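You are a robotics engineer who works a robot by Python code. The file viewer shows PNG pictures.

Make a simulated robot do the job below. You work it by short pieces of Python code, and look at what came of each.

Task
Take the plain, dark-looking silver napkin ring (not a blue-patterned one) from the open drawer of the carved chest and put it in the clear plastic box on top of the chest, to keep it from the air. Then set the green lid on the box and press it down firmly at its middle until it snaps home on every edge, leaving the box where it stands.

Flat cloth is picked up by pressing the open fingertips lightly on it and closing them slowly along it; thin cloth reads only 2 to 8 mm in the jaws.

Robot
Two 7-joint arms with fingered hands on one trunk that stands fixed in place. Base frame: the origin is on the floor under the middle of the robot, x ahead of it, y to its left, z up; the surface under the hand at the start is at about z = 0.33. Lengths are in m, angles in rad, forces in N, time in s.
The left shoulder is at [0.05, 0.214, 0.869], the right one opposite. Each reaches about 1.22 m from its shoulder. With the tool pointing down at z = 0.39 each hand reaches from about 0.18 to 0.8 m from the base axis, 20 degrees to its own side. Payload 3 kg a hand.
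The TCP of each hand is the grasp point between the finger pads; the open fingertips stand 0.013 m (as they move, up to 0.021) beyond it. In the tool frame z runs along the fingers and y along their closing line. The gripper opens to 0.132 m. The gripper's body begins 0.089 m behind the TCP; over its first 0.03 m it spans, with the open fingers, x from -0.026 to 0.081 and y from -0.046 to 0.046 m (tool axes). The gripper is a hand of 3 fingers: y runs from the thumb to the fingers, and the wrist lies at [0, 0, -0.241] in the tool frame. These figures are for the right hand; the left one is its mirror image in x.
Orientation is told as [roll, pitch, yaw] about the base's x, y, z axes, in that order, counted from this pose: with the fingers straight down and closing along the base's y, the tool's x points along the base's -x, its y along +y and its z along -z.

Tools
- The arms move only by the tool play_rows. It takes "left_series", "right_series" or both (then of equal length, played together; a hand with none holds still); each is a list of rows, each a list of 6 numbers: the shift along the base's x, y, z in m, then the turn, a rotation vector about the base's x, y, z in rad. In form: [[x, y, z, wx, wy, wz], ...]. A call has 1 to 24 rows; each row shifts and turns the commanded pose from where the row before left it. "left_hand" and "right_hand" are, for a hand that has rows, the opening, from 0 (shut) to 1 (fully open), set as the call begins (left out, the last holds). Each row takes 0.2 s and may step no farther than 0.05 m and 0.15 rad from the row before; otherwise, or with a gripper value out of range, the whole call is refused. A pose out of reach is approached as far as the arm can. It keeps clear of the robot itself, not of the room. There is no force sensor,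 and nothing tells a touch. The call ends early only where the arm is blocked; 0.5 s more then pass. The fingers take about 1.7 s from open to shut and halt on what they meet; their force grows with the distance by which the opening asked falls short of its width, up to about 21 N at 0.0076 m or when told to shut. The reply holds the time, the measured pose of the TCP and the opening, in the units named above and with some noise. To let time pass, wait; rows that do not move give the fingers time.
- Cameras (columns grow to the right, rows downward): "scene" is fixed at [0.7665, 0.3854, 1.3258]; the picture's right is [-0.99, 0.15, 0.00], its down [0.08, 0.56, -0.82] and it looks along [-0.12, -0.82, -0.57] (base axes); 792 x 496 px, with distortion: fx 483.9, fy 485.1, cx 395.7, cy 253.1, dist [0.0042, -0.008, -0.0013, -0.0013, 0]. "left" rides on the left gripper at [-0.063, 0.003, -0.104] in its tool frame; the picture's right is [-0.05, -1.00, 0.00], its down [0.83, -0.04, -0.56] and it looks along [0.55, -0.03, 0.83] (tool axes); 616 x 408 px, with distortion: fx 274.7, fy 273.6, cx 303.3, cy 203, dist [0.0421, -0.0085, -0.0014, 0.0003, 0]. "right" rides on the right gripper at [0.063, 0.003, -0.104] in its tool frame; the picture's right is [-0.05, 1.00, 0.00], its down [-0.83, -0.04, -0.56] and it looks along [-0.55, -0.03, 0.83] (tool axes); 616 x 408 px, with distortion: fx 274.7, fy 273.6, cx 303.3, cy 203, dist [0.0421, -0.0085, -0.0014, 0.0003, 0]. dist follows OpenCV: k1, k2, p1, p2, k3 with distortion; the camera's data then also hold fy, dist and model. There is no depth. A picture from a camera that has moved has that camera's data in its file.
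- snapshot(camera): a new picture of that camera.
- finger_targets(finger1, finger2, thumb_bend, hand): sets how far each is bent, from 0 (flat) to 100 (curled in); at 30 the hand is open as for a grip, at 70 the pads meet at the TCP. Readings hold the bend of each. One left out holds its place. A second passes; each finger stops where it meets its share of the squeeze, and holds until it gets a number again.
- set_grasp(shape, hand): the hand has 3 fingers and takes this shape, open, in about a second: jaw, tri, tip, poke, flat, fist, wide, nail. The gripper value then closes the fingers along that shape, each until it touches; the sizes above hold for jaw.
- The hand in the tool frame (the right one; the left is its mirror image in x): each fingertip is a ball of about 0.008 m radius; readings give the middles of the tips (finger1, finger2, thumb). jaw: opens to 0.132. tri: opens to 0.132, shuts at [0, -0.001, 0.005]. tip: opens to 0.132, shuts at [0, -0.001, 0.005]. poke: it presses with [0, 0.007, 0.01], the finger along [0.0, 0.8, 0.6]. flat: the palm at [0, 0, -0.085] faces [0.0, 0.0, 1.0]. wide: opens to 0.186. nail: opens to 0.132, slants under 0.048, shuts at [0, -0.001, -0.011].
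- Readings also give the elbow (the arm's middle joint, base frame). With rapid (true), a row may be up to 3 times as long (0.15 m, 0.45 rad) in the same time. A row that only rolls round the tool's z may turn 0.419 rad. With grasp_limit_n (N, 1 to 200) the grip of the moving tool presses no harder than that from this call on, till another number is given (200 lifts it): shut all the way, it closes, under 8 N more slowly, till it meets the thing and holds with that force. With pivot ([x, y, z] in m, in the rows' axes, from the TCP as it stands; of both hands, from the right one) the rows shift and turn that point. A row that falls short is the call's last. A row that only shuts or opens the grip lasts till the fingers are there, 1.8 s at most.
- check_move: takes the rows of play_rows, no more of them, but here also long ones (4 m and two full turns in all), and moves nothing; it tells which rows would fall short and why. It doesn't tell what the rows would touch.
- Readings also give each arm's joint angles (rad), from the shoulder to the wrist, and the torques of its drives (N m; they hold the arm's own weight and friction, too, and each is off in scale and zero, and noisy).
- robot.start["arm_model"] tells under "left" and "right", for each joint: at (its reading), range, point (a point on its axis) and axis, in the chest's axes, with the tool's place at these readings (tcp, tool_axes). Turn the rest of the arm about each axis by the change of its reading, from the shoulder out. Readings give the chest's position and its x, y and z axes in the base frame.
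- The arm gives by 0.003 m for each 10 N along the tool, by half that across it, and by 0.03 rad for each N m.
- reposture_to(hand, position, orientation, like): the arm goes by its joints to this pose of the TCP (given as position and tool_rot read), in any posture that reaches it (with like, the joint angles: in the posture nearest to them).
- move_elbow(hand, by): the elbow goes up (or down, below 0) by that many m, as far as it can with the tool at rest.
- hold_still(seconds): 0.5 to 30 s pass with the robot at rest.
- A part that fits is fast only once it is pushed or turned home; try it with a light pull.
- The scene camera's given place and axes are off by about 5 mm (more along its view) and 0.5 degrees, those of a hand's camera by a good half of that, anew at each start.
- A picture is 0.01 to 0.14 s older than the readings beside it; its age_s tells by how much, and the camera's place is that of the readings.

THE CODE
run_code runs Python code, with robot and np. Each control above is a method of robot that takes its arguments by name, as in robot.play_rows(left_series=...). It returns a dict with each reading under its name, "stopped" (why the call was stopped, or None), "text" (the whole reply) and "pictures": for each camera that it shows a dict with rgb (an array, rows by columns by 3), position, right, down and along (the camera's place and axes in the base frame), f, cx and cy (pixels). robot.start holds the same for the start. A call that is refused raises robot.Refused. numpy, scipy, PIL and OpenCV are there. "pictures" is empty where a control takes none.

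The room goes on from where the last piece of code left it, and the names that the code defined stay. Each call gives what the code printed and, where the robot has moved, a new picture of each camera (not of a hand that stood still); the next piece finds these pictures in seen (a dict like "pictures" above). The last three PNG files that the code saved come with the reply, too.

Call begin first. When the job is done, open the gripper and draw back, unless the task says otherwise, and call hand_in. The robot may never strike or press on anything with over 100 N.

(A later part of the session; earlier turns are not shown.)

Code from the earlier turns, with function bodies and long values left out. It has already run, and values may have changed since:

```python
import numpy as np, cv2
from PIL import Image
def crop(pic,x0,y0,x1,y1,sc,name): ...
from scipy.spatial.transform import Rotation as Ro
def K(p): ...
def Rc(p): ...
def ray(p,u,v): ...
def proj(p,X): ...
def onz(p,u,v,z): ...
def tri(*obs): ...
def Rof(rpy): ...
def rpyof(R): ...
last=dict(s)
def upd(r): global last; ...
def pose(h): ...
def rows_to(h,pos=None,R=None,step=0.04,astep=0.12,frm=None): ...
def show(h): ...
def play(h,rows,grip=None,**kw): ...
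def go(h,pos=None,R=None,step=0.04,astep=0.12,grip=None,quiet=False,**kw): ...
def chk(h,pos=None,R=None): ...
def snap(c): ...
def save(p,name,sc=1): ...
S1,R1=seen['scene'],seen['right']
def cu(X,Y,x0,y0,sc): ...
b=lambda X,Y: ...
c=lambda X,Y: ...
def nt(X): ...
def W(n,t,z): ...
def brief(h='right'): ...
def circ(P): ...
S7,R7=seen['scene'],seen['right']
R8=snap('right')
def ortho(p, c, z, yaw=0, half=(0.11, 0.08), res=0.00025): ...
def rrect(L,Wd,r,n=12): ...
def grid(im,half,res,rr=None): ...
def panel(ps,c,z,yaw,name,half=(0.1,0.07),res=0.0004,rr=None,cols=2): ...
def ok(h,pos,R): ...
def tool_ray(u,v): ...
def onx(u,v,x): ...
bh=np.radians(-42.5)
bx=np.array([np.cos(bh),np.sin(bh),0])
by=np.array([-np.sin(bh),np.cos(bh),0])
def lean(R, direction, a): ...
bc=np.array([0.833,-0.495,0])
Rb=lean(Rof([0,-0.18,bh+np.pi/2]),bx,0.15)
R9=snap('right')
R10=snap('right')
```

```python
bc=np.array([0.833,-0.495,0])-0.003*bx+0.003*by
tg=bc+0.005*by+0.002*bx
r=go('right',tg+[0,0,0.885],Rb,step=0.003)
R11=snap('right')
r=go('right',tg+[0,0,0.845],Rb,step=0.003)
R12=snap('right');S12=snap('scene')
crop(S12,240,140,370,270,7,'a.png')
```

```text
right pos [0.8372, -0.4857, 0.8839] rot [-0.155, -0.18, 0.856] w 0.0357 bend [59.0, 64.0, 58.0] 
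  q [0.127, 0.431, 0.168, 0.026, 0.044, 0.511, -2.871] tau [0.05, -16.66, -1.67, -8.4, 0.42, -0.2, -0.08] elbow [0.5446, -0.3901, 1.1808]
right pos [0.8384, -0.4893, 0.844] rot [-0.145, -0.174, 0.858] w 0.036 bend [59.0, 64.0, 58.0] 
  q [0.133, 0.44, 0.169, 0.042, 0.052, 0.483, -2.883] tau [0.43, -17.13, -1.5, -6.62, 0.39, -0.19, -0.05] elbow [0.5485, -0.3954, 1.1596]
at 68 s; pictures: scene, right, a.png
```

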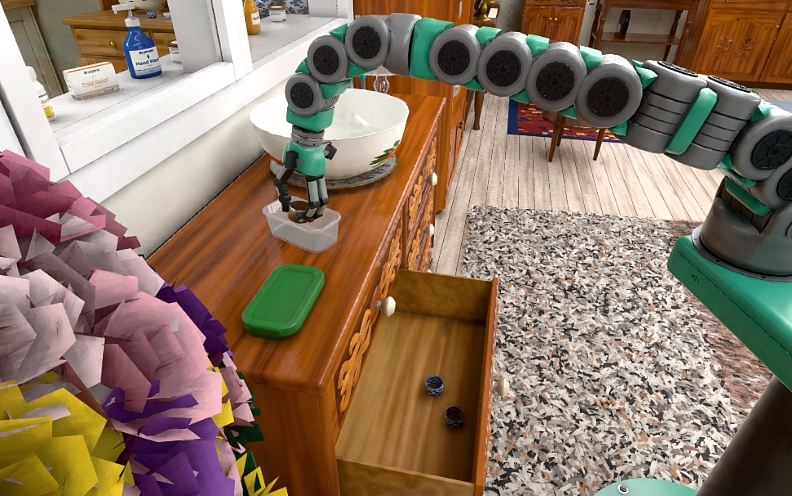

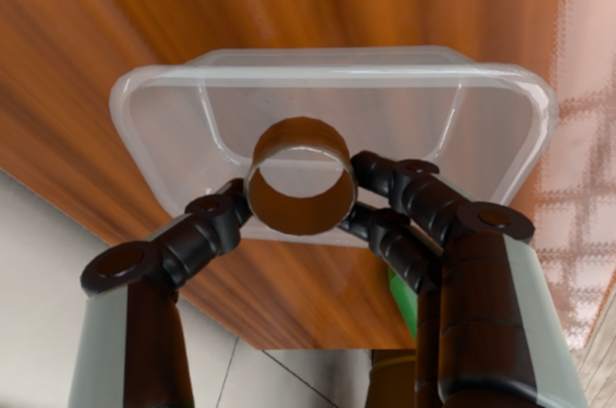

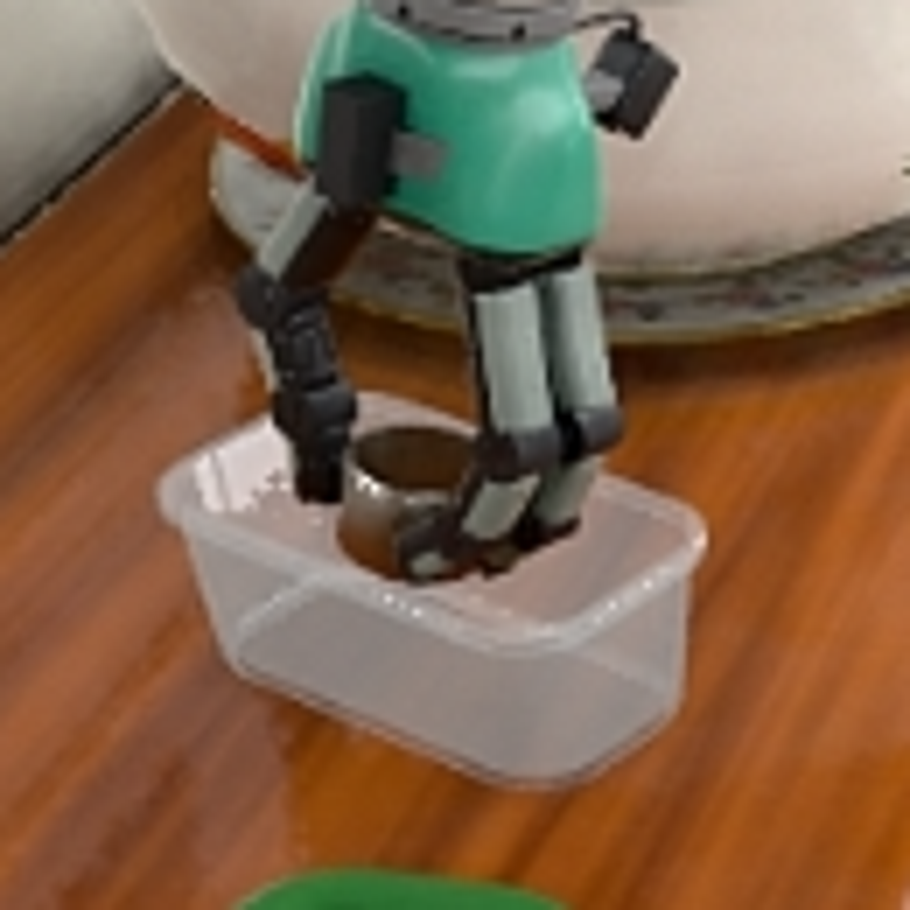

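```python
r=go('right',tg+[0,0,0.815],Rb,step=0.003)
R13=snap('right');S13=snap('scene')
crop(S13,240,140,370,270,7,'a.png')
panel([R10,R11,R12,R13],bc,0.783,bh,'b.png')
```

```text
right pos [0.8368, -0.489, 0.8157] rot [-0.156, -0.181, 0.857] w 0.036 bend [59.0, 64.0, 58.0] 
  q [0.133, 0.438, 0.171, 0.07, 0.052, 0.447, -2.896] tau [0.54, -17.02, -1.36, -6.23, 0.41, -0.37, 0.0] elbow [0.5484, -0.395, 1.1508]
at 70 s; pictures: scene, right, a.png, b.png
```

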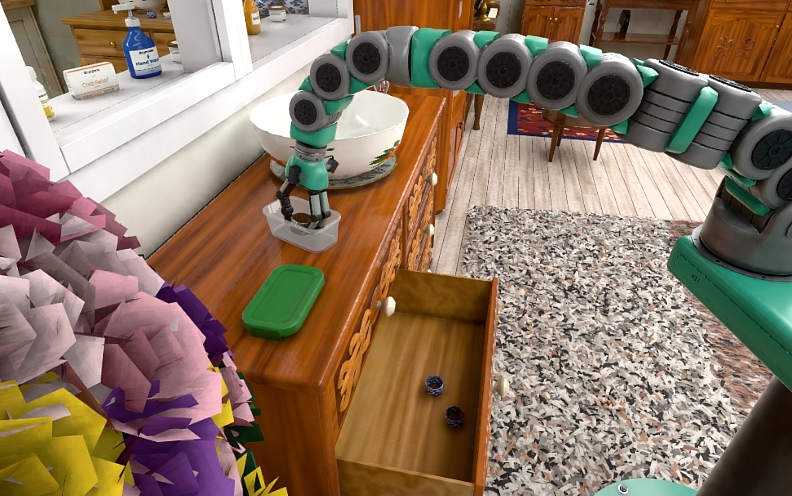

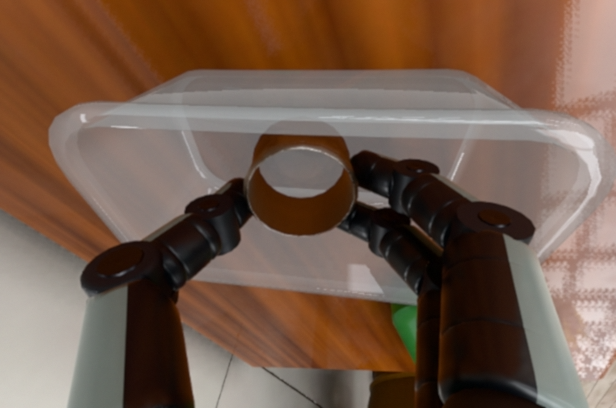

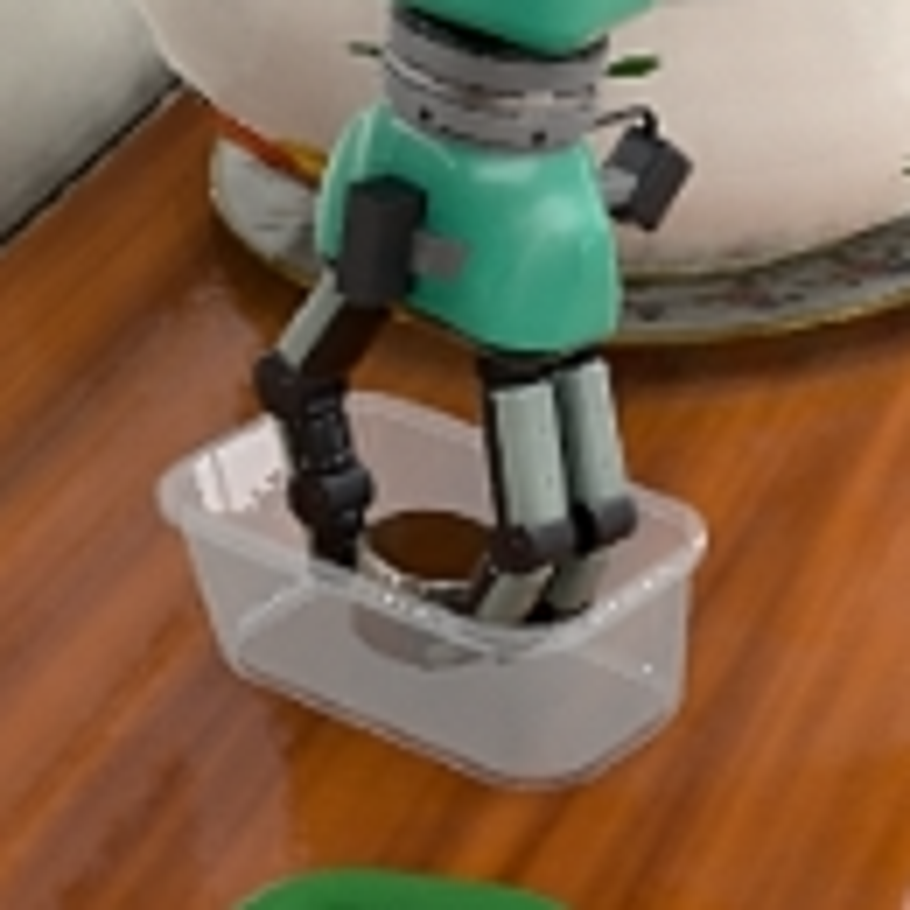

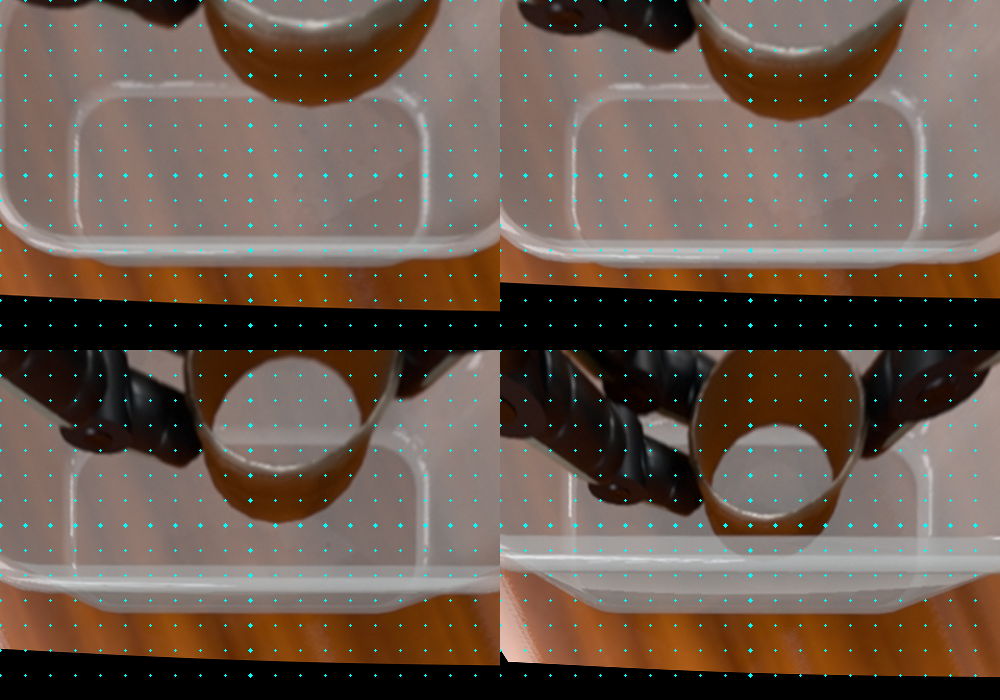

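```python
r=play('right',[[0,0,-0.002,0,0,0]]*3); brief()
R14=snap('right'); crop(R14,200,80,420,280,4,'a.png')
r=play('right',[[0,0,0,0,0,0]]*5,grip=0.42,grasp_limit_n=5); show('right'); print(last['right_fingertips'])
```

```text
[ 0.8362 -0.4867  0.8102] [-0.156 -0.181  0.857] [ 0.133  0.436  0.171  0.077  0.052  0.44  -2.896] t 70.8 w 0.036
right pos [0.8362, -0.4867, 0.8106] rot [-0.156, -0.181, 0.857] w 0.055 bend [53.0, 54.0, 53.0] 
  q [0.133, 0.436, 0.171, 0.075, 0.052, 0.44, -2.896] tau [0.24, -15.83, -1.59, -4.89, 0.39, -0.5, -0.05] elbow [0.5506, -0.3979, 1.1482]
[[0.0121, 0.0353, 0.0049], [-0.0124, 0.0352, 0.0051], [0.0001, -0.0376, 0.0037]]
at 73 s; pictures: scene, right, a.png
```

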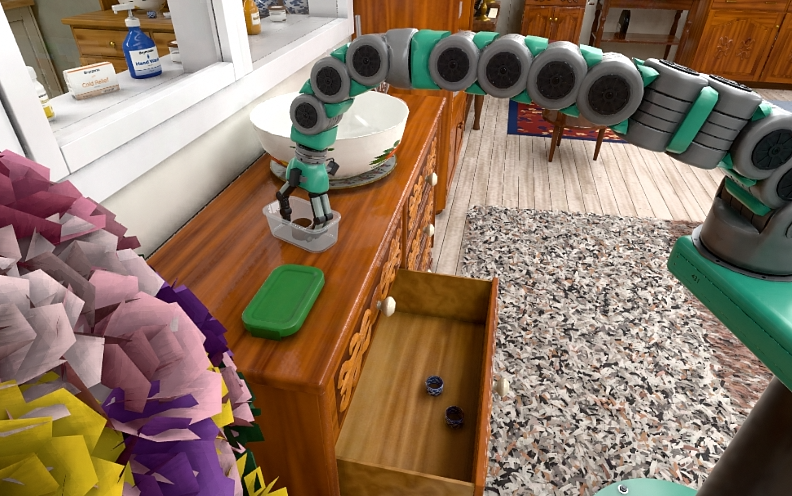

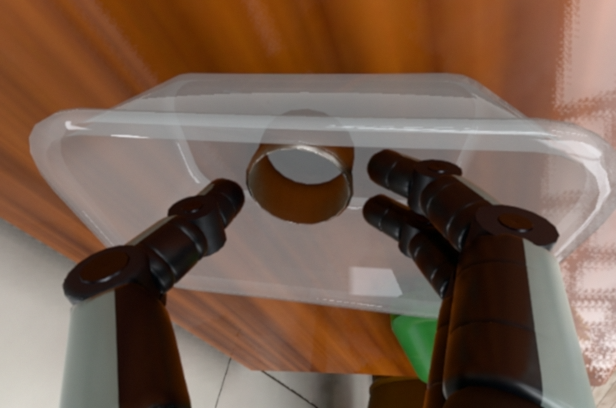

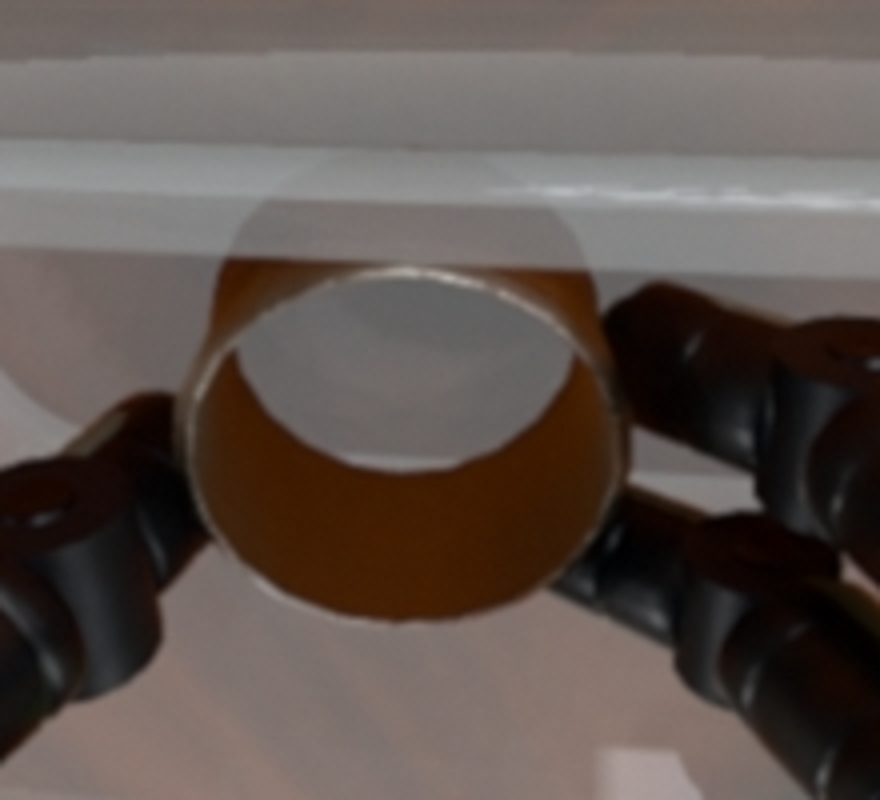

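```python
views=[]
def rec(h='right'):
    r=robot.snapshot(camera=h); p=r['pictures'][h]
    pos=np.array(r.get(h+'_position',last[h+'_position'])); R=Rof(r.get(h+'_tool_rot',last[h+'_tool_rot']))
    p=dict(p); p['tcp']=pos; p['R']=R; p['tips']=r.get(h+'_fingertips',last[h+'_fingertips']); p['q']=r.get(h+'_joint angles')
    sc=snap('scene'); p['scene']=sc
    views.append(p); return p
rec()
p,_=pose('right')
r=go('right',p+[0,0,0.05],None,step=0.003); rec()
r=go('right',p+[0,0,0.10],None,step=0.004); rec()
print(robot.snapshot(camera='right').keys())
v=views[-1]; print(v['R'].T@(v['position']-v['tcp']), v['R'].T@v['along'],v['R'].T@v['right'])
```

```text
right pos [0.8355, -0.4882, 0.8598] rot [-0.156, -0.181, 0.857] w 0.055 bend [53.0, 54.0, 53.0] 
  q [0.145, 0.428, 0.161, 0.052, 0.045, 0.48, -2.878] tau [0.31, -16.62, -1.51, -5.42, 0.41, -0.34, -0.05] elbow [0.545, -0.3931, 1.1728]
right pos [0.8363, -0.4869, 0.9093] rot [-0.154, -0.179, 0.857] w 0.0546 bend [53.0, 54.0, 53.0] 
  q [0.136, 0.438, 0.162, -0.003, 0.052, 0.545, -2.864] tau [0.37, -16.25, -1.89, -4.8, 0.52, -0.39, -0.02] elbow [0.5456, -0.3909, 1.1826]
dict_keys(['stopped', 'text', 'taken', 'pictures'])
[ 0.0627  0.0017 -0.1036] [-0.5573 -0.0289  0.8298] [-0.0519  0.9986 -0.0003]
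at 80 s; pictures: scene, right
```

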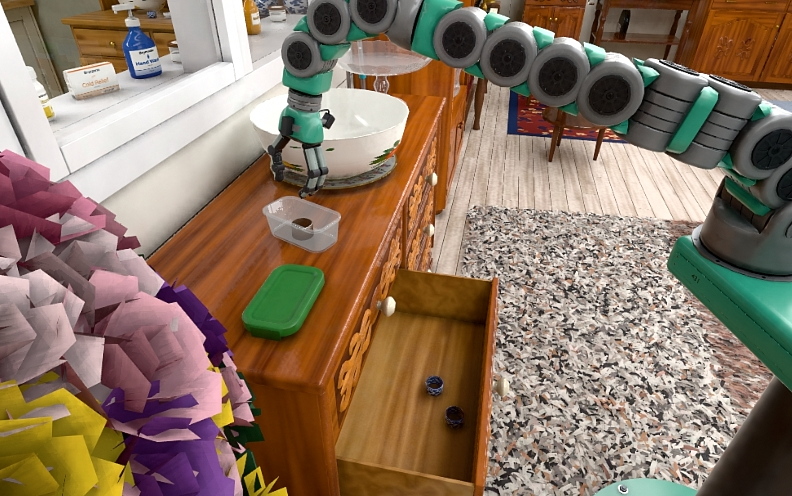

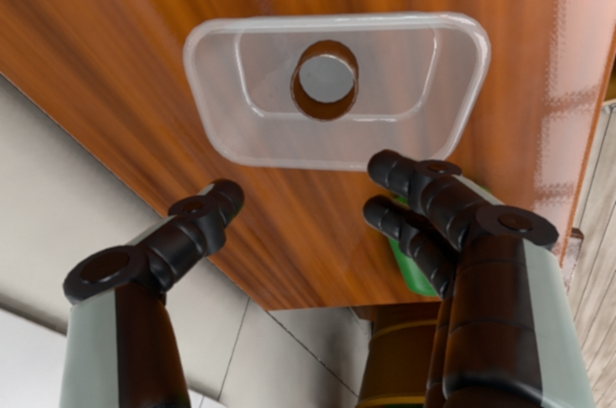

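```python
r=go('right',[0.74,-0.38,0.97],lean(Rof([0,0,0.2]),np.array([1.,0,0]),0.15),step=0.012,astep=0.06,grip=1.0,grasp_limit_n=200); rec()
r=go('right',[0.76,-0.30,0.97],lean(Rof([0,0,-0.35]),np.array([1.,0,0]),0.15),step=0.015,astep=0.08); rec()
panel([R1,views[-1],views[-2],S1],[0.862,-0.279],0.803,np.radians(70),'a.png',half=(0.11,0.07))
```

```text
right pos [0.7419, -0.3799, 0.971] rot [-0.04, -0.148, 0.199] w 0.1301 bend [30.0, 30.0, 31.0] 
  q [0.044, 0.258, 0.145, 0.218, -0.182, 0.442, -2.004] tau [0.09, -13.7, -3.31, -4.09, 0.29, -0.77, -0.12] elbow [0.462, -0.3208, 1.3245]
right pos [0.7598, -0.3013, 0.9674] rot [0.059, -0.139, -0.352] w 0.1301 bend [30.0, 30.0, 31.0] 
  q [-0.007, 0.265, 0.101, 0.216, -0.117, 0.442, -1.349] tau [0.05, -14.72, -2.74, -5.18, 0.34, -0.41, -0.08] elbow [0.4774, -0.2726, 1.3253]
at 85 s; pictures: scene, right, a.png
```

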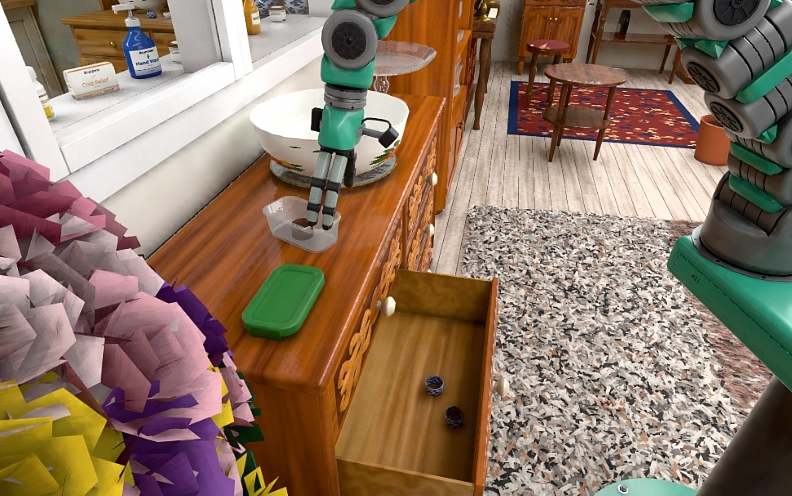

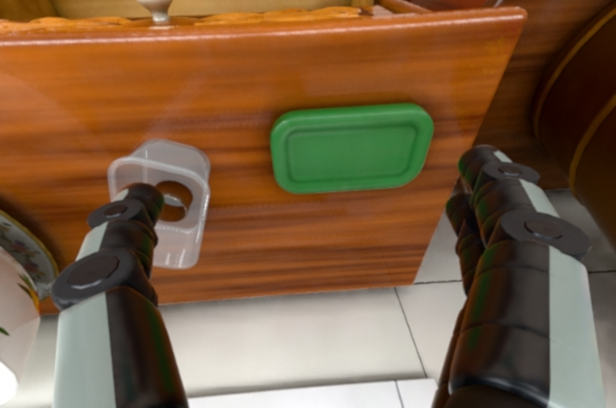

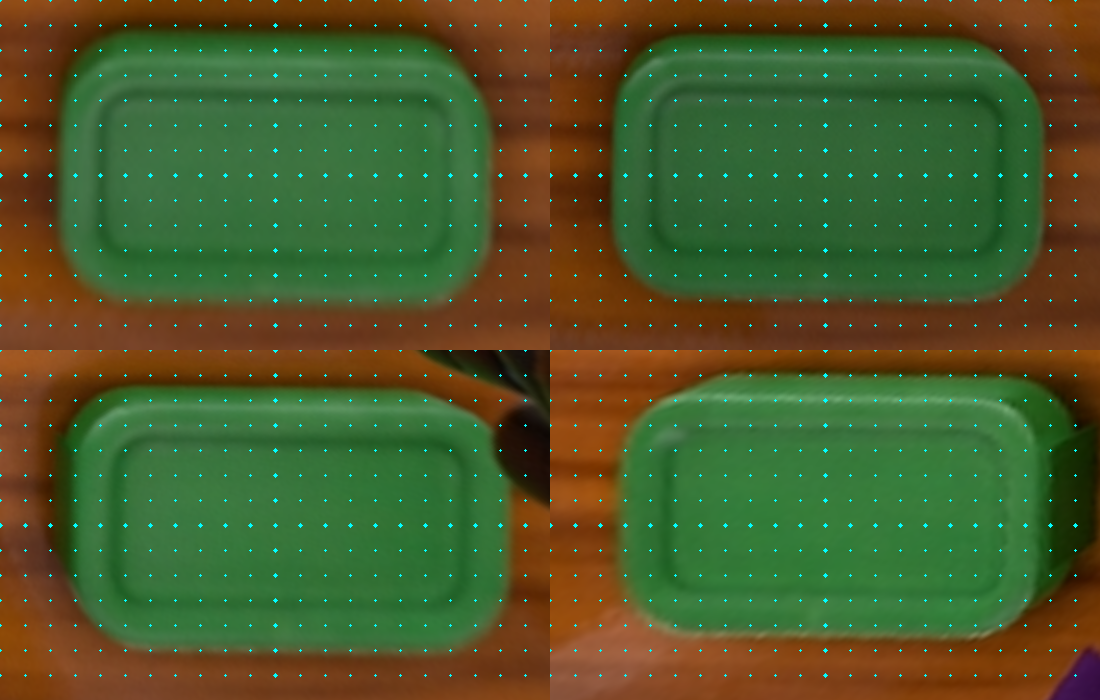

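```python
lh=np.radians(69.6); lx=np.array([np.cos(lh),np.sin(lh),0]); ly=np.array([-np.sin(lh),np.cos(lh),0])
lc=np.array([0.862,-0.279,0])
def short(t): return 'OK' if t.startswith('every') else t[t.find('('):][:120]
for th in (0.2,0.3,0.4,0.5):
    for z in (0.80,0.83):
        print('B lid',th,z,short(ok('right',lc+[0,0,z],Rof([0,th,lh-np.pi]))))
for th in (0.15,0.2,0.25,0.3):
    for z in (0.85,0.88):
        print('box',th,z,short(ok('right',bc+[0,0,z],Rof([0,-th,bh]))))
```

```text
B lid 0.2 0.8 OK
B lid 0.2 0.83 OK
B lid 0.3 0.8 OK
B lid 0.3 0.83 OK
B lid 0.4 0.8 OK
B lid 0.4 0.83 OK
B lid 0.5 0.8 OK
B lid 0.5 0.83 OK
box 0.15 0.85 OK
box 0.15 0.88 OK
box 0.2 0.85 OK
box 0.2 0.88 OK
box 0.25 0.85 OK
box 0.25 0.88 OK
box 0.3 0.85 OK
box 0.3 0.88 OK
at 85 s; pictures: scene
```

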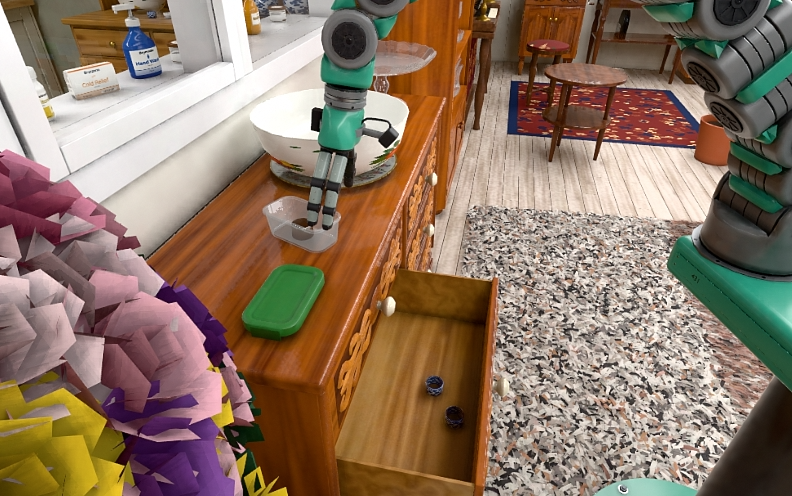

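```python
X1=np.array([1.,0,0])
th=0.25
Rl=Rof([0,th,lh-np.pi]); Rf=Rof([0,th,bh+np.pi])
r=go('right',[0.80,-0.24,0.95],lean(Rof([0,0.1,-1.1]),X1,0.18),step=0.015,astep=0.08,quiet=True); rec()
r=go('right',lc+[-0.01,0,0.93],lean(Rl,X1,0.18),step=0.015,astep=0.08); rec()
save(views[-2],'a.png');save(views[-1],'b.png')
r=go('right',[0.83,-0.39,0.95],lean(Rof([0,0.1,-2.9]),X1,0.2),step=0.015,astep=0.08); rec()
save(views[-1],'c.png')
r=go('right',bc+[0,0,0.95],lean(Rf,bx,0.08),step=0.015,astep=0.08); rec()
```

```text
right pos [0.8536, -0.276, 0.93] rot [0.176, 0.306, -1.876] w 0.1301 bend [30.0, 30.0, 31.0] 
  q [-0.202, 0.372, 0.26, 0.077, 0.08, 0.492, 0.038] tau [0.72, -15.86, -3.8, -3.3, 0.67, -1.23, 0.02] elbow [0.5343, -0.283, 1.2301]
right pos [0.8292, -0.3917, 0.9495] rot [0.047, 0.292, -2.892] w 0.1301 bend [30.0, 30.0, 31.0] 
  q [-0.314, 0.36, 0.37, 0.052, -0.187, 0.492, 0.913] tau [-0.07, -13.26, -6.45, -5.59, 0.38, -0.32, -0.02] elbow [0.5165, -0.3049, 1.2361]
right pos [0.8337, -0.4904, 0.9489] rot [0.005, 0.333, 2.402] w 0.1301 bend [30.0, 30.0, 31.0] 
  q [-0.251, 0.464, 0.342, -0.082, -0.213, 0.571, 1.801] tau [-0.28, -13.65, -2.4, -5.97, 0.04, -0.44, -0.09] elbow [0.5529, -0.3079, 1.1706]
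at 96 s; pictures: scene, right, a.png, b.png, c.png
```

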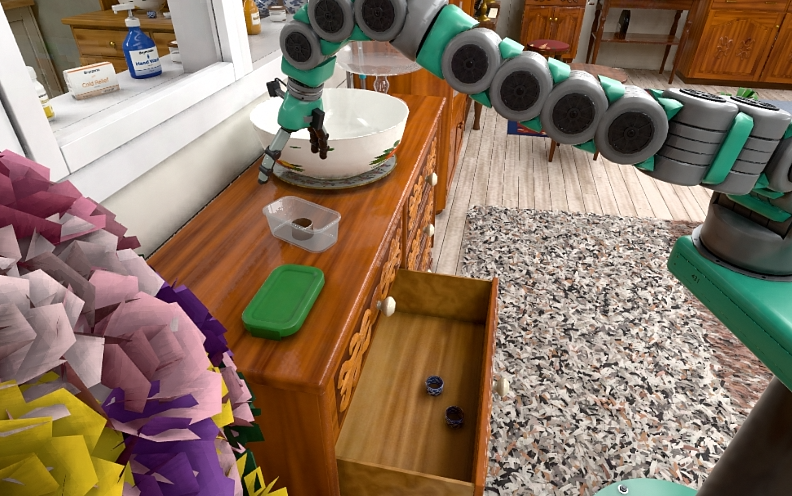

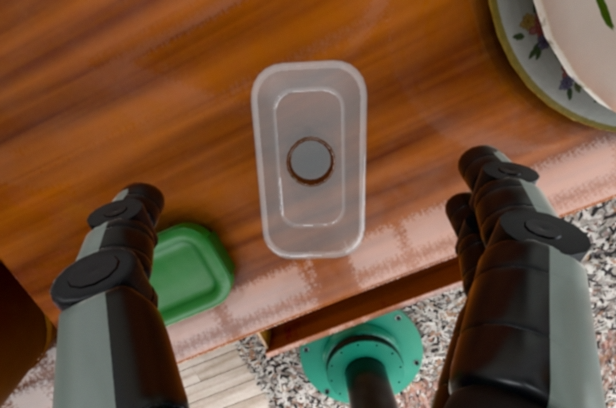

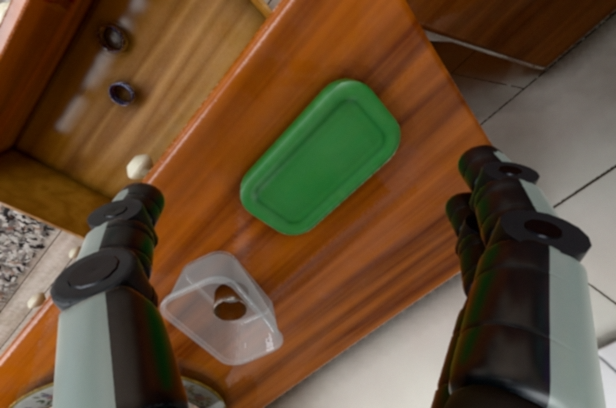

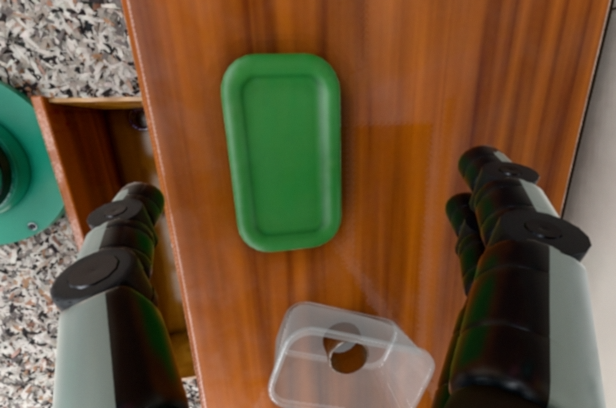

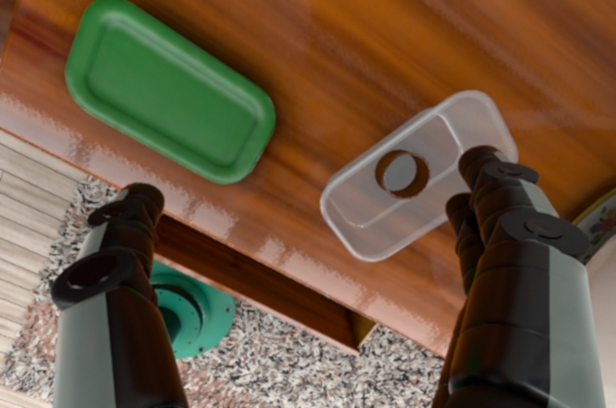

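```python
for z in (0.91,0.88,0.862):
    r=go('right',bc+[0,0,z],Rf,step=0.004,astep=0.015); rec()
print(len(views))
panel(views[-4:],bc,0.841,bh,'a.png',rr=(0.164,0.089,0.022),res=0.0003)
```

```text
right pos [0.833, -0.4908, 0.9103] rot [-0.006, 0.248, 2.402] w 0.1301 bend [30.0, 30.0, 31.0] 
  q [-0.122, 0.459, 0.272, -0.044, -0.173, 0.557, 1.845] tau [0.06, -15.14, -1.48, -5.69, 0.04, -0.35, -0.04] elbow [0.5577, -0.329, 1.1687]
right pos [0.8325, -0.4915, 0.879] rot [0.001, 0.254, 2.403] w 0.1301 bend [30.0, 30.0, 31.0] 
  q [-0.166, 0.457, 0.304, -0.019, -0.188, 0.522, 1.843] tau [0.03, -14.58, -2.1, -5.99, 0.05, -0.26, -0.05] elbow [0.5587, -0.3273, 1.1542]
right pos [0.8336, -0.4904, 0.8634] rot [0.002, 0.254, 2.394] w 0.1301 bend [30.0, 30.0, 31.0] 
  q [-0.178, 0.461, 0.312, -0.012, -0.187, 0.51, 1.854] tau [0.08, -13.83, -2.04, -6.22, 0.0, -0.12, -0.14] elbow [0.5579, -0.3272, 1.1503]
12
at 102 s; pictures: scene, right, a.png
```

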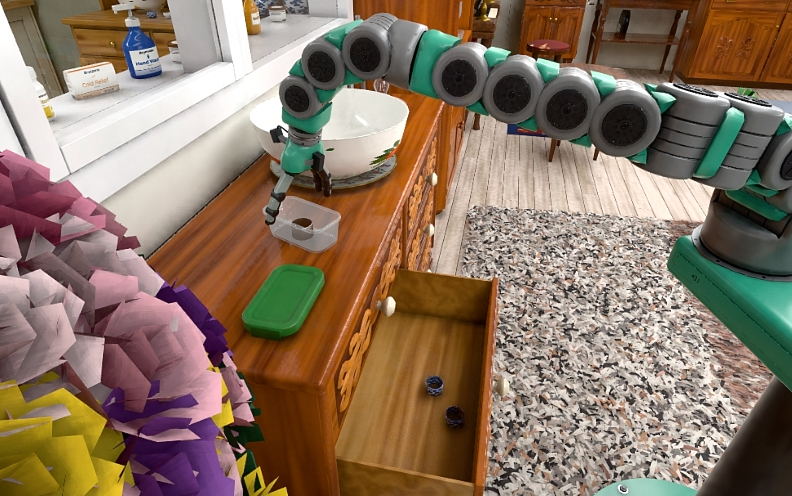

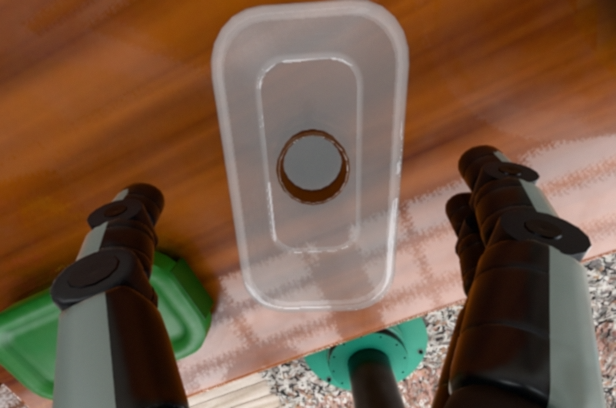

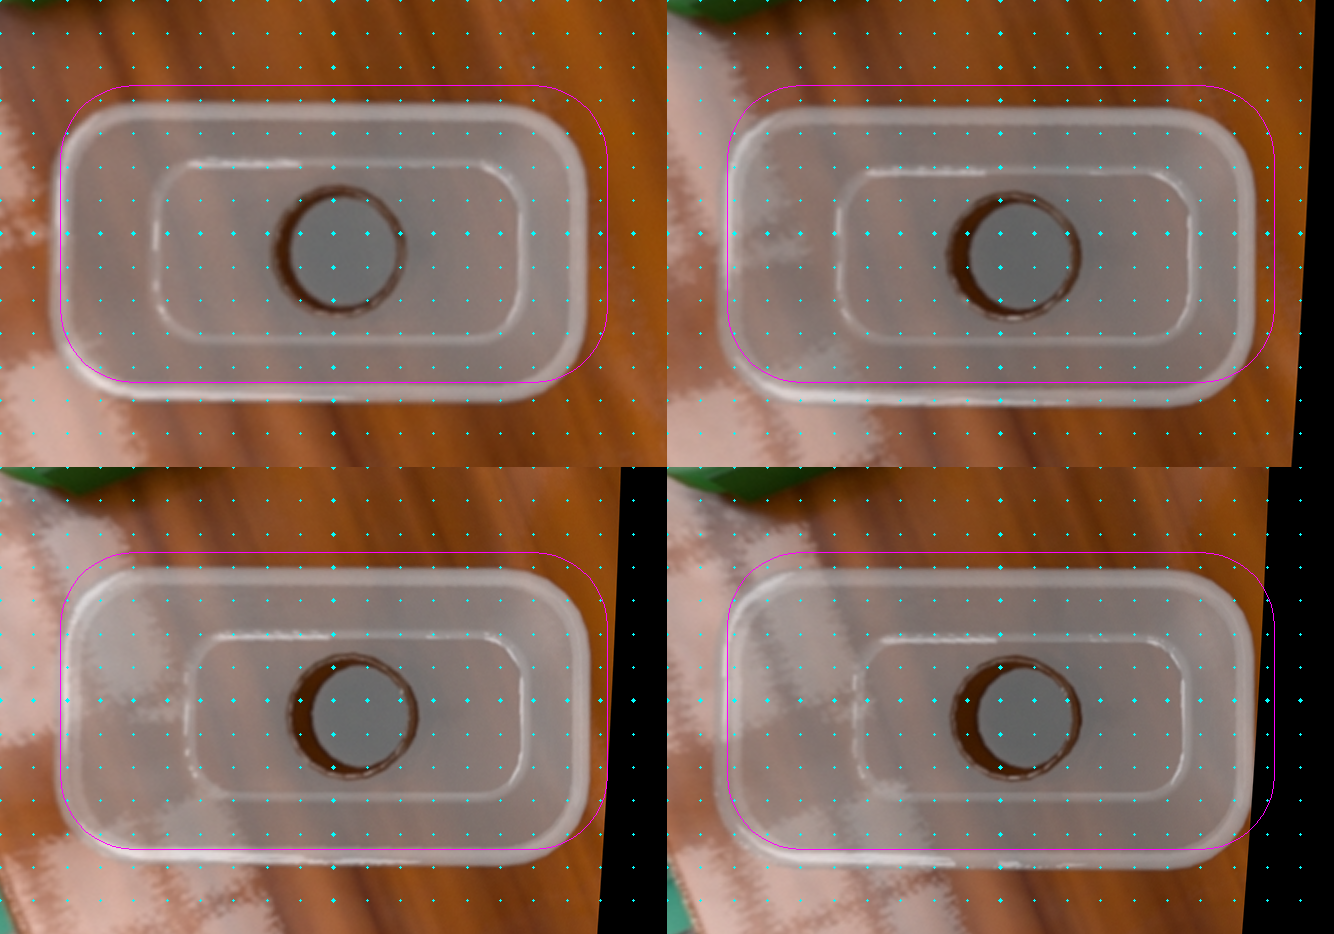

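```python
from scipy.optimize import least_squares
from scipy.ndimage import map_coordinates, gaussian_filter
def rr_pts(L,Wd,r,nl=14,nw=6,nc=5):
    P=[];N=[]
    for k,(sx,sy) in enumerate([(1,1),(-1,1),(-1,-1),(1,-1)]):
        for a in (np.arange(nc)+.5)/nc*np.pi/2+k*np.pi/2:
            P.append([sx*(L/2-r)+r*np.cos(a),sy*(Wd/2-r)+r*np.sin(a)]);N.append([np.cos(a),np.sin(a)])
    for sg in (1,-1):
        for u in np.linspace(-1,1,nl): P.append([u*(L/2-r),sg*Wd/2]);N.append([0,sg])
        for u in np.linspace(-1,1,nw): P.append([sg*L/2,u*(Wd/2-r)]);N.append([sg,0])
    return np.array(P),np.array(N,float)
def obj_pts(o):
    P,N=rr_pts(*o[4:7]);c,s_=np.cos(o[3]),np.sin(o[3]);M=np.array([[c,-s_],[s_,c]])
    return np.c_[P@M.T+o[:2],np.full(len(P),o[2])],np.c_[N@M.T,np.zeros(len(P))]
def corr(p,he,dv=None):
    q=dict(p);Rm=Rc(p).T
    pos=p['position']+Rm@he[:3];Rm=Rm@Ro.from_rotvec(he[3:]).as_matrix()
    if dv is not None: pos=pos+dv[:3];Rm=Ro.from_rotvec(dv[3:]).as_matrix()@Rm
    q['position']=pos;q['right'],q['down'],q['along']=Rm.T;return q
def fproj(p,X):
    cc=(np.atleast_2d(X)-p['position'])@Rc(p).T
    x=cc[:,0]/cc[:,2];y=cc[:,1]/cc[:,2];k1,k2,p1,p2,k3=p['dist'];r2=x*x+y*y;f=1+k1*r2+k2*r2*r2
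    return np.c_[p['f']*(x*f+2*p1*x*y+p2*(r2+2*x*x))+p['cx'],p['fy']*(y*f+p1*(r2+2*y*y)+2*p2*x*y)+p['cy']]
def feat(p,kind):
    a=np.asarray(p['rgb']).astype(float)
    f=(a[...,1]-a[...,0]) if kind=='lid' else (a[...,2]-0.3*a[...,0])
    return gaussian_filter(f,0.6),a
def edges(p,o,kind,rng=6,P=None,N=None):
    f,a=feat(p,kind)
    if P is None: P,N=obj_pts(o)
    uv=fproj(p,P);T=np.cross([0,0,1.],N);tv=fproj(p,P+T*1e-4)-uv;tv/=np.linalg.norm(tv,axis=1)[:,None]
    nv=np.c_[tv[:,1],-tv[:,0]];sg=np.sign(((fproj(p,P+N*1e-4)-uv)*nv).sum(1));nv*=sg[:,None]
    out=[];ss=np.arange(-rng,rng+.01,0.25);H,Wd=f.shape
    for i in range(len(P)):
        if (p['position']-P[i])@N[i]>-0.01: continue
        if not(3<uv[i,0]<Wd-4 and 3<uv[i,1]<H-4): continue
        pts=uv[i]+ss[:,None]*nv[i];pr=map_coordinates(f,[pts[:,1],pts[:,0]],order=3,mode='nearest',prefilter=False)
        g=-np.gradient(pr,0.25);j=np.argmax(g)
        if j<2 or j>len(ss)-3 or g[j]<(8 if kind=='lid' else 10): continue
        e=pts[j];po=e+3*nv[i];pi=e-3*nv[i]
        if not(0<po[0]<Wd-1 and 0<po[1]<H-1): continue
        co=a[int(round(po[1])),int(round(po[0]))]
        if not(co[0]>70 and co[0]>co[2]*1.7): continue
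        out.append((i,e[0],e[1],nv[i,0],nv[i,1]))
    return np.array(out).reshape(-1,5)
VV=[R1,R7,R8,R9,R10,R11,R12]+views[1:]
box=np.array([0.829,-0.492,0.841,bh,0.161,0.089,0.022]); lid=np.array([0.862,-0.279,0.803,lh,0.172,0.098,0.025])
he=np.zeros(6);dv=np.zeros((len(VV),6))
for it,rng in enumerate([12,8,4,3]):
    E=[(edges(corr(p,he,dv[k]),box,'box',rng),edges(corr(p,he,dv[k]),lid,'lid',rng)) for k,p in enumerate(VV)]
    def res(x):
        he_,b_,l_,dv_=x[:6],x[6:13],x[13:20],x[20:].reshape(-1,6)
        Pb,Pl=obj_pts(b_)[0],obj_pts(l_)[0];o=[]
        for k,p in enumerate(VV):
            q=corr(p,he_,dv_[k])
            for e,P in zip(E[k],(Pb,Pl)):
                if len(e): 
                    d=((fproj(q,P[e[:,0].astype(int)])-e[:,1:3])*e[:,3:5]).sum(1)/0.7
                    o.append(np.sign(d)*np.sqrt(2*np.log1p(d*d/2)))
        o+= [he_[:3]/0.003,he_[3:]/0.005,(dv_[:,:3]/0.0007).ravel(),(dv_[:,3:]/0.002).ravel()]
        return np.concatenate(o)
    sol=least_squares(res,np.r_[he,box,lid,dv.ravel()],x_scale=0.001,max_nfev=15)
    he,box,lid,dv=sol.x[:6],sol.x[6:13],sol.x[13:20],sol.x[20:].reshape(-1,6)
    print(it,sol.cost,len(sol.fun),'he',he,'\n box',box,np.degrees(box[3]),'\n lid',lid,np.degrees(lid[3]))
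print([(len(a_),len(b_)) for a_,b_ in E]);print(dv)
print('sd',np.sqrt(np.diag(np.linalg.inv(sol.jac.T@sol.jac)))[:20])
```

```text
0 243.3915263815634 1022 he [-0.001  -0.0026 -0.0027  0.0024  0.0021 -0.0056] 
 box [ 0.8291 -0.4942  0.8421 -0.7389  0.1616  0.0899  0.0265] -42.33386022595377 
 lid [ 0.856  -0.2773  0.8068  1.2162  0.1696  0.098   0.0316] 69.68577629082866
1 76.2998452013105 1023 he [-0.0008 -0.0025 -0.0028  0.0024  0.0015 -0.0049] 
 box [ 0.8289 -0.4942  0.8421 -0.7399  0.1619  0.0902  0.026 ] -42.3934761774172 
 lid [ 0.856  -0.2772  0.8075  1.2154  0.1693  0.0978  0.0305] 69.63585975522952
2 55.029729516995744 1016 he [-0.0008 -0.0027 -0.0027  0.0021  0.0016 -0.0051] 
 box [ 0.829  -0.4942  0.8419 -0.7397  0.1619  0.0902  0.026 ] -42.38028513881274 
 lid [ 0.8561 -0.2771  0.8073  1.2156  0.1693  0.0977  0.0303] 69.64703677214705
3 55.02618054143596 1018 he [-0.0008 -0.0026 -0.0027  0.0023  0.0015 -0.0049] 
 box [ 0.829  -0.4942  0.842  -0.7399  0.1618  0.0901  0.0259] -42.39121574442467 
 lid [ 0.856  -0.2772  0.8074  1.2154  0.1693  0.0977  0.0303] 69.63869800072584
[(44, 32), (31, 11), (30, 13), (30, 21), (31, 8), (30, 8), (24, 9), (29, 11), (36, 12), (26, 29), (15, 37), (29, 38), (10, 48), (31, 30), (56, 0), (48, 7), (43, 7), (36, 4)]
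[[ 0.0001 -0.      0.0001  0.0001 -0.0006 -0.0004]
 [-0.     -0.     -0.0002  0.0001  0.0005  0.0002]
 [-0.0002  0.0002 -0.0001  0.0004  0.0014 -0.0001]
 [ 0.      0.0006  0.0003  0.0004 -0.0003  0.0014]
 [-0.0001  0.0006 -0.0011  0.0012  0.001   0.0006]
 [ 0.0006  0.0001  0.0003  0.0006 -0.001  -0.0005]
 [-0.0004 -0.0009 -0.0005 -0.0016  0.0005 -0.0002]
 [-0.0004  0.0006  0.      0.0004  0.0008  0.0012]
 [-0.0005 -0.0007  0.0003 -0.0009  0.0004 -0.0003]
 [ 0.0002 -0.0003 -0.0003 -0.0012  0.     -0.0008]
 [ 0.     -0.0001  0.0009 -0.0006 -0.0015 -0.0007]
 [ 0.     -0.0005 -0.0004 -0.0002 -0.0001  0.0005]
 [-0.      0.0003 -0.0001  0.0003 -0.0002  0.0002]
 [ 0.0002 -0.0005  0.0002 -0.001  -0.0006 -0.0009]
 [ 0.0002  0.      0.0005  0.0004 -0.0001  0.0009]
 [ 0.0007  0.0009  0.0001  0.0015 -0.001  -0.0002]
 [-0.0008 -0.      0.0006  0.      0.001   0.0001]
 [ 0.0003 -0.0002 -0.0007 -0.0003 -0.0006 -0.0003]]
sd [0.0004 0.001  0.0014 0.0011 0.0013 0.0021 0.0005 0.0003 0.0018 0.0026
 0.0006 0.0003 0.0002 0.0005 0.0004 0.0019 0.003  0.0005 0.0004 0.0004]
at 102 s; pictures: none, as the robot has not moved
```

```python
def overlay(p,curves,x0,y0,x1,y1,sc,name=None,dots=None):
    im=np.array(Image.fromarray(np.asarray(p['rgb']).astype(np.uint8)).crop((x0,y0,x1,y1)).resize((int((x1-x0)*sc),int((y1-y0)*sc)),Image.BICUBIC))
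    for P,col in curves:
        uv=(fproj(p,P)-[x0,y0]+.5)*sc-.5
        for q in uv: cv2.circle(im,(int(round(q[0])),int(round(q[1]))),1,col,-1)
    if name: Image.fromarray(im).save(name)
    return im
def ball(p,c,r=0.008):
    d=c-p['position'];d/=np.linalg.norm(d);e1=np.cross(d,[1,0,0.]);e1/=np.linalg.norm(e1);e2=np.cross(d,e1)
    return np.array([c+r*(np.cos(a)*e1+np.sin(a)*e2) for a in np.linspace(0,6.28,24)])
v=views[-1];q=corr(v,he)
tcp_cam=np.array([0.063,0.003,-0.104])
cur=[(ball(q,v['tcp']+v['R']@np.array(t)),(0,255,255)) for t in v['tips']]+[(ball(v,v['tcp']+v['R']@np.array(t)),(255,0,255)) for t in v['tips']]
overlay(q,cur,90,120,530,260,3,'a.png')
def atz(o,z): o=o.copy();o[2]=z;return obj_pts(o)[0]
overlay(corr(v,he,dv[-1]),[(atz(lid,lid[2]),(255,255,0)),(atz(lid,lid[2]-0.014),(0,255,255)),(atz(lid,lid[2]-0.022),(255,0,255))],130,235,230,375,7,'b.png')
k=len(VV)-8;v=VV[k]
overlay(corr(v,he,dv[k]),[(atz(lid,lid[2]),(255,255,0)),(atz(lid,lid[2]-0.014),(0,255,255)),(atz(lid,lid[2]-0.022),(255,0,255))],260,90,445,205,6,'c.png')
```

```text
at 102 s; pictures: a.png, b.png, c.png
```

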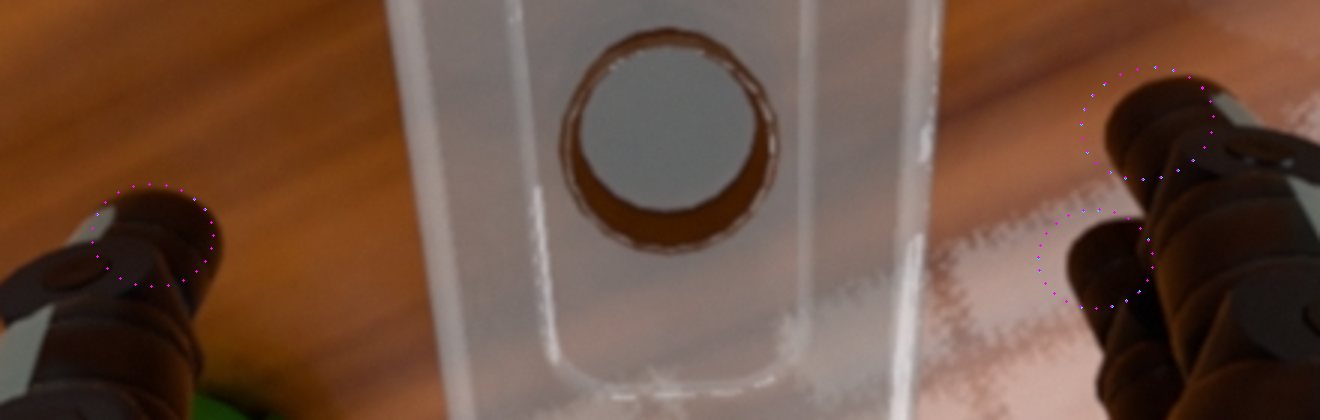

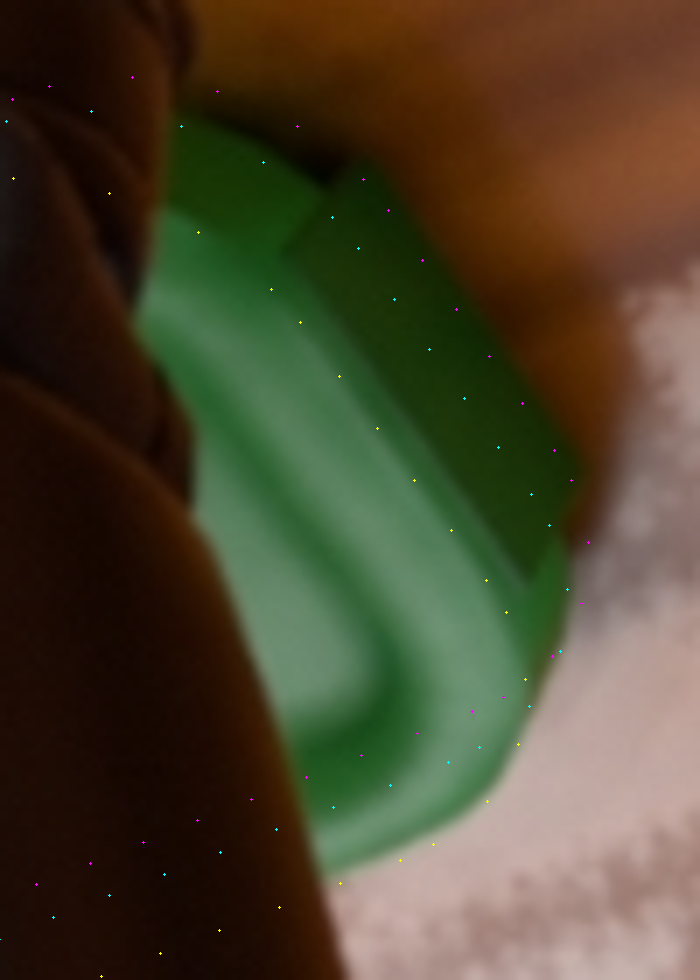

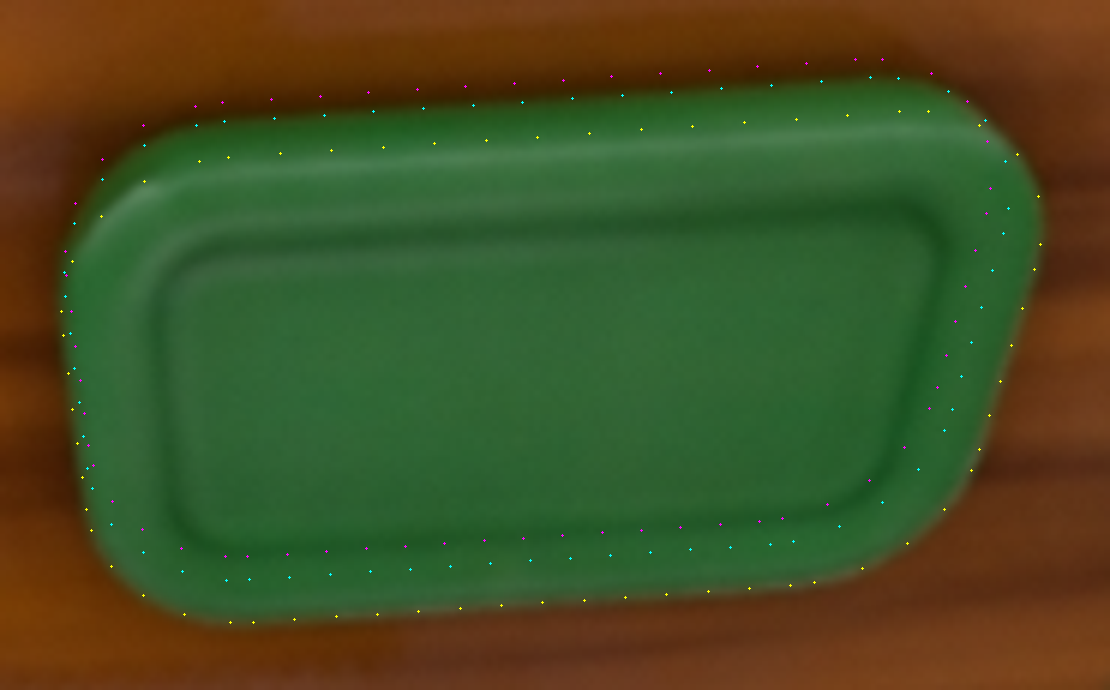

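```python
BOXV=[corr(VV[k],he,dv[k]) for k in (-4,-3,-2,-1)]
lh=lid[3]; lx=np.array([np.cos(lh),np.sin(lh),0]); ly=np.array([-np.sin(lh),np.cos(lh),0]); lc=np.array([lid[0],lid[1],0])
bh=box[3]; bx=np.array([np.cos(bh),np.sin(bh),0]); by=np.array([-np.sin(bh),np.cos(bh),0]); bc=np.array([box[0],box[1],0])
Rl=Rof([0,th,lh-np.pi]); Rf=Rof([0,th,bh+np.pi])
r=go('right',bc+[0,0,0.91],Rf,step=0.005,quiet=True)
r=go('right',[0.82,-0.39,0.92],lean(Rof([0,0.15,-2.9]),X1,0.1),step=0.012,astep=0.07,quiet=True)
r=go('right',lc+[0,0,0.88],lean(Rl,X1,0.08),step=0.01,astep=0.07)
r=go('right',lc+[0,0,0.835],Rl,step=0.003,astep=0.01); v=rec()
```

```text
right pos [0.8571, -0.2764, 0.8812] rot [0.074, 0.28, -1.911] w 0.1301 bend [30.0, 30.0, 31.0] 
  q [-0.03, 0.421, 0.147, 0.047, 0.183, 0.525, 0.108] tau [-0.13, -15.36, -2.36, -10.13, 0.65, 0.57, -0.13] elbow [0.5696, -0.2957, 1.184]
right pos [0.8552, -0.2781, 0.8337] rot [-0.002, 0.247, -1.92] w 0.1301 bend [30.0, 30.0, 31.0] 
  q [-0.017, 0.476, 0.136, -0.01, 0.213, 0.574, 0.133] tau [0.63, -16.42, -0.62, -5.31, 0.67, -0.13, -0.08] elbow [0.5859, -0.2953, 1.1317]
at 114 s; pictures: scene, right
```

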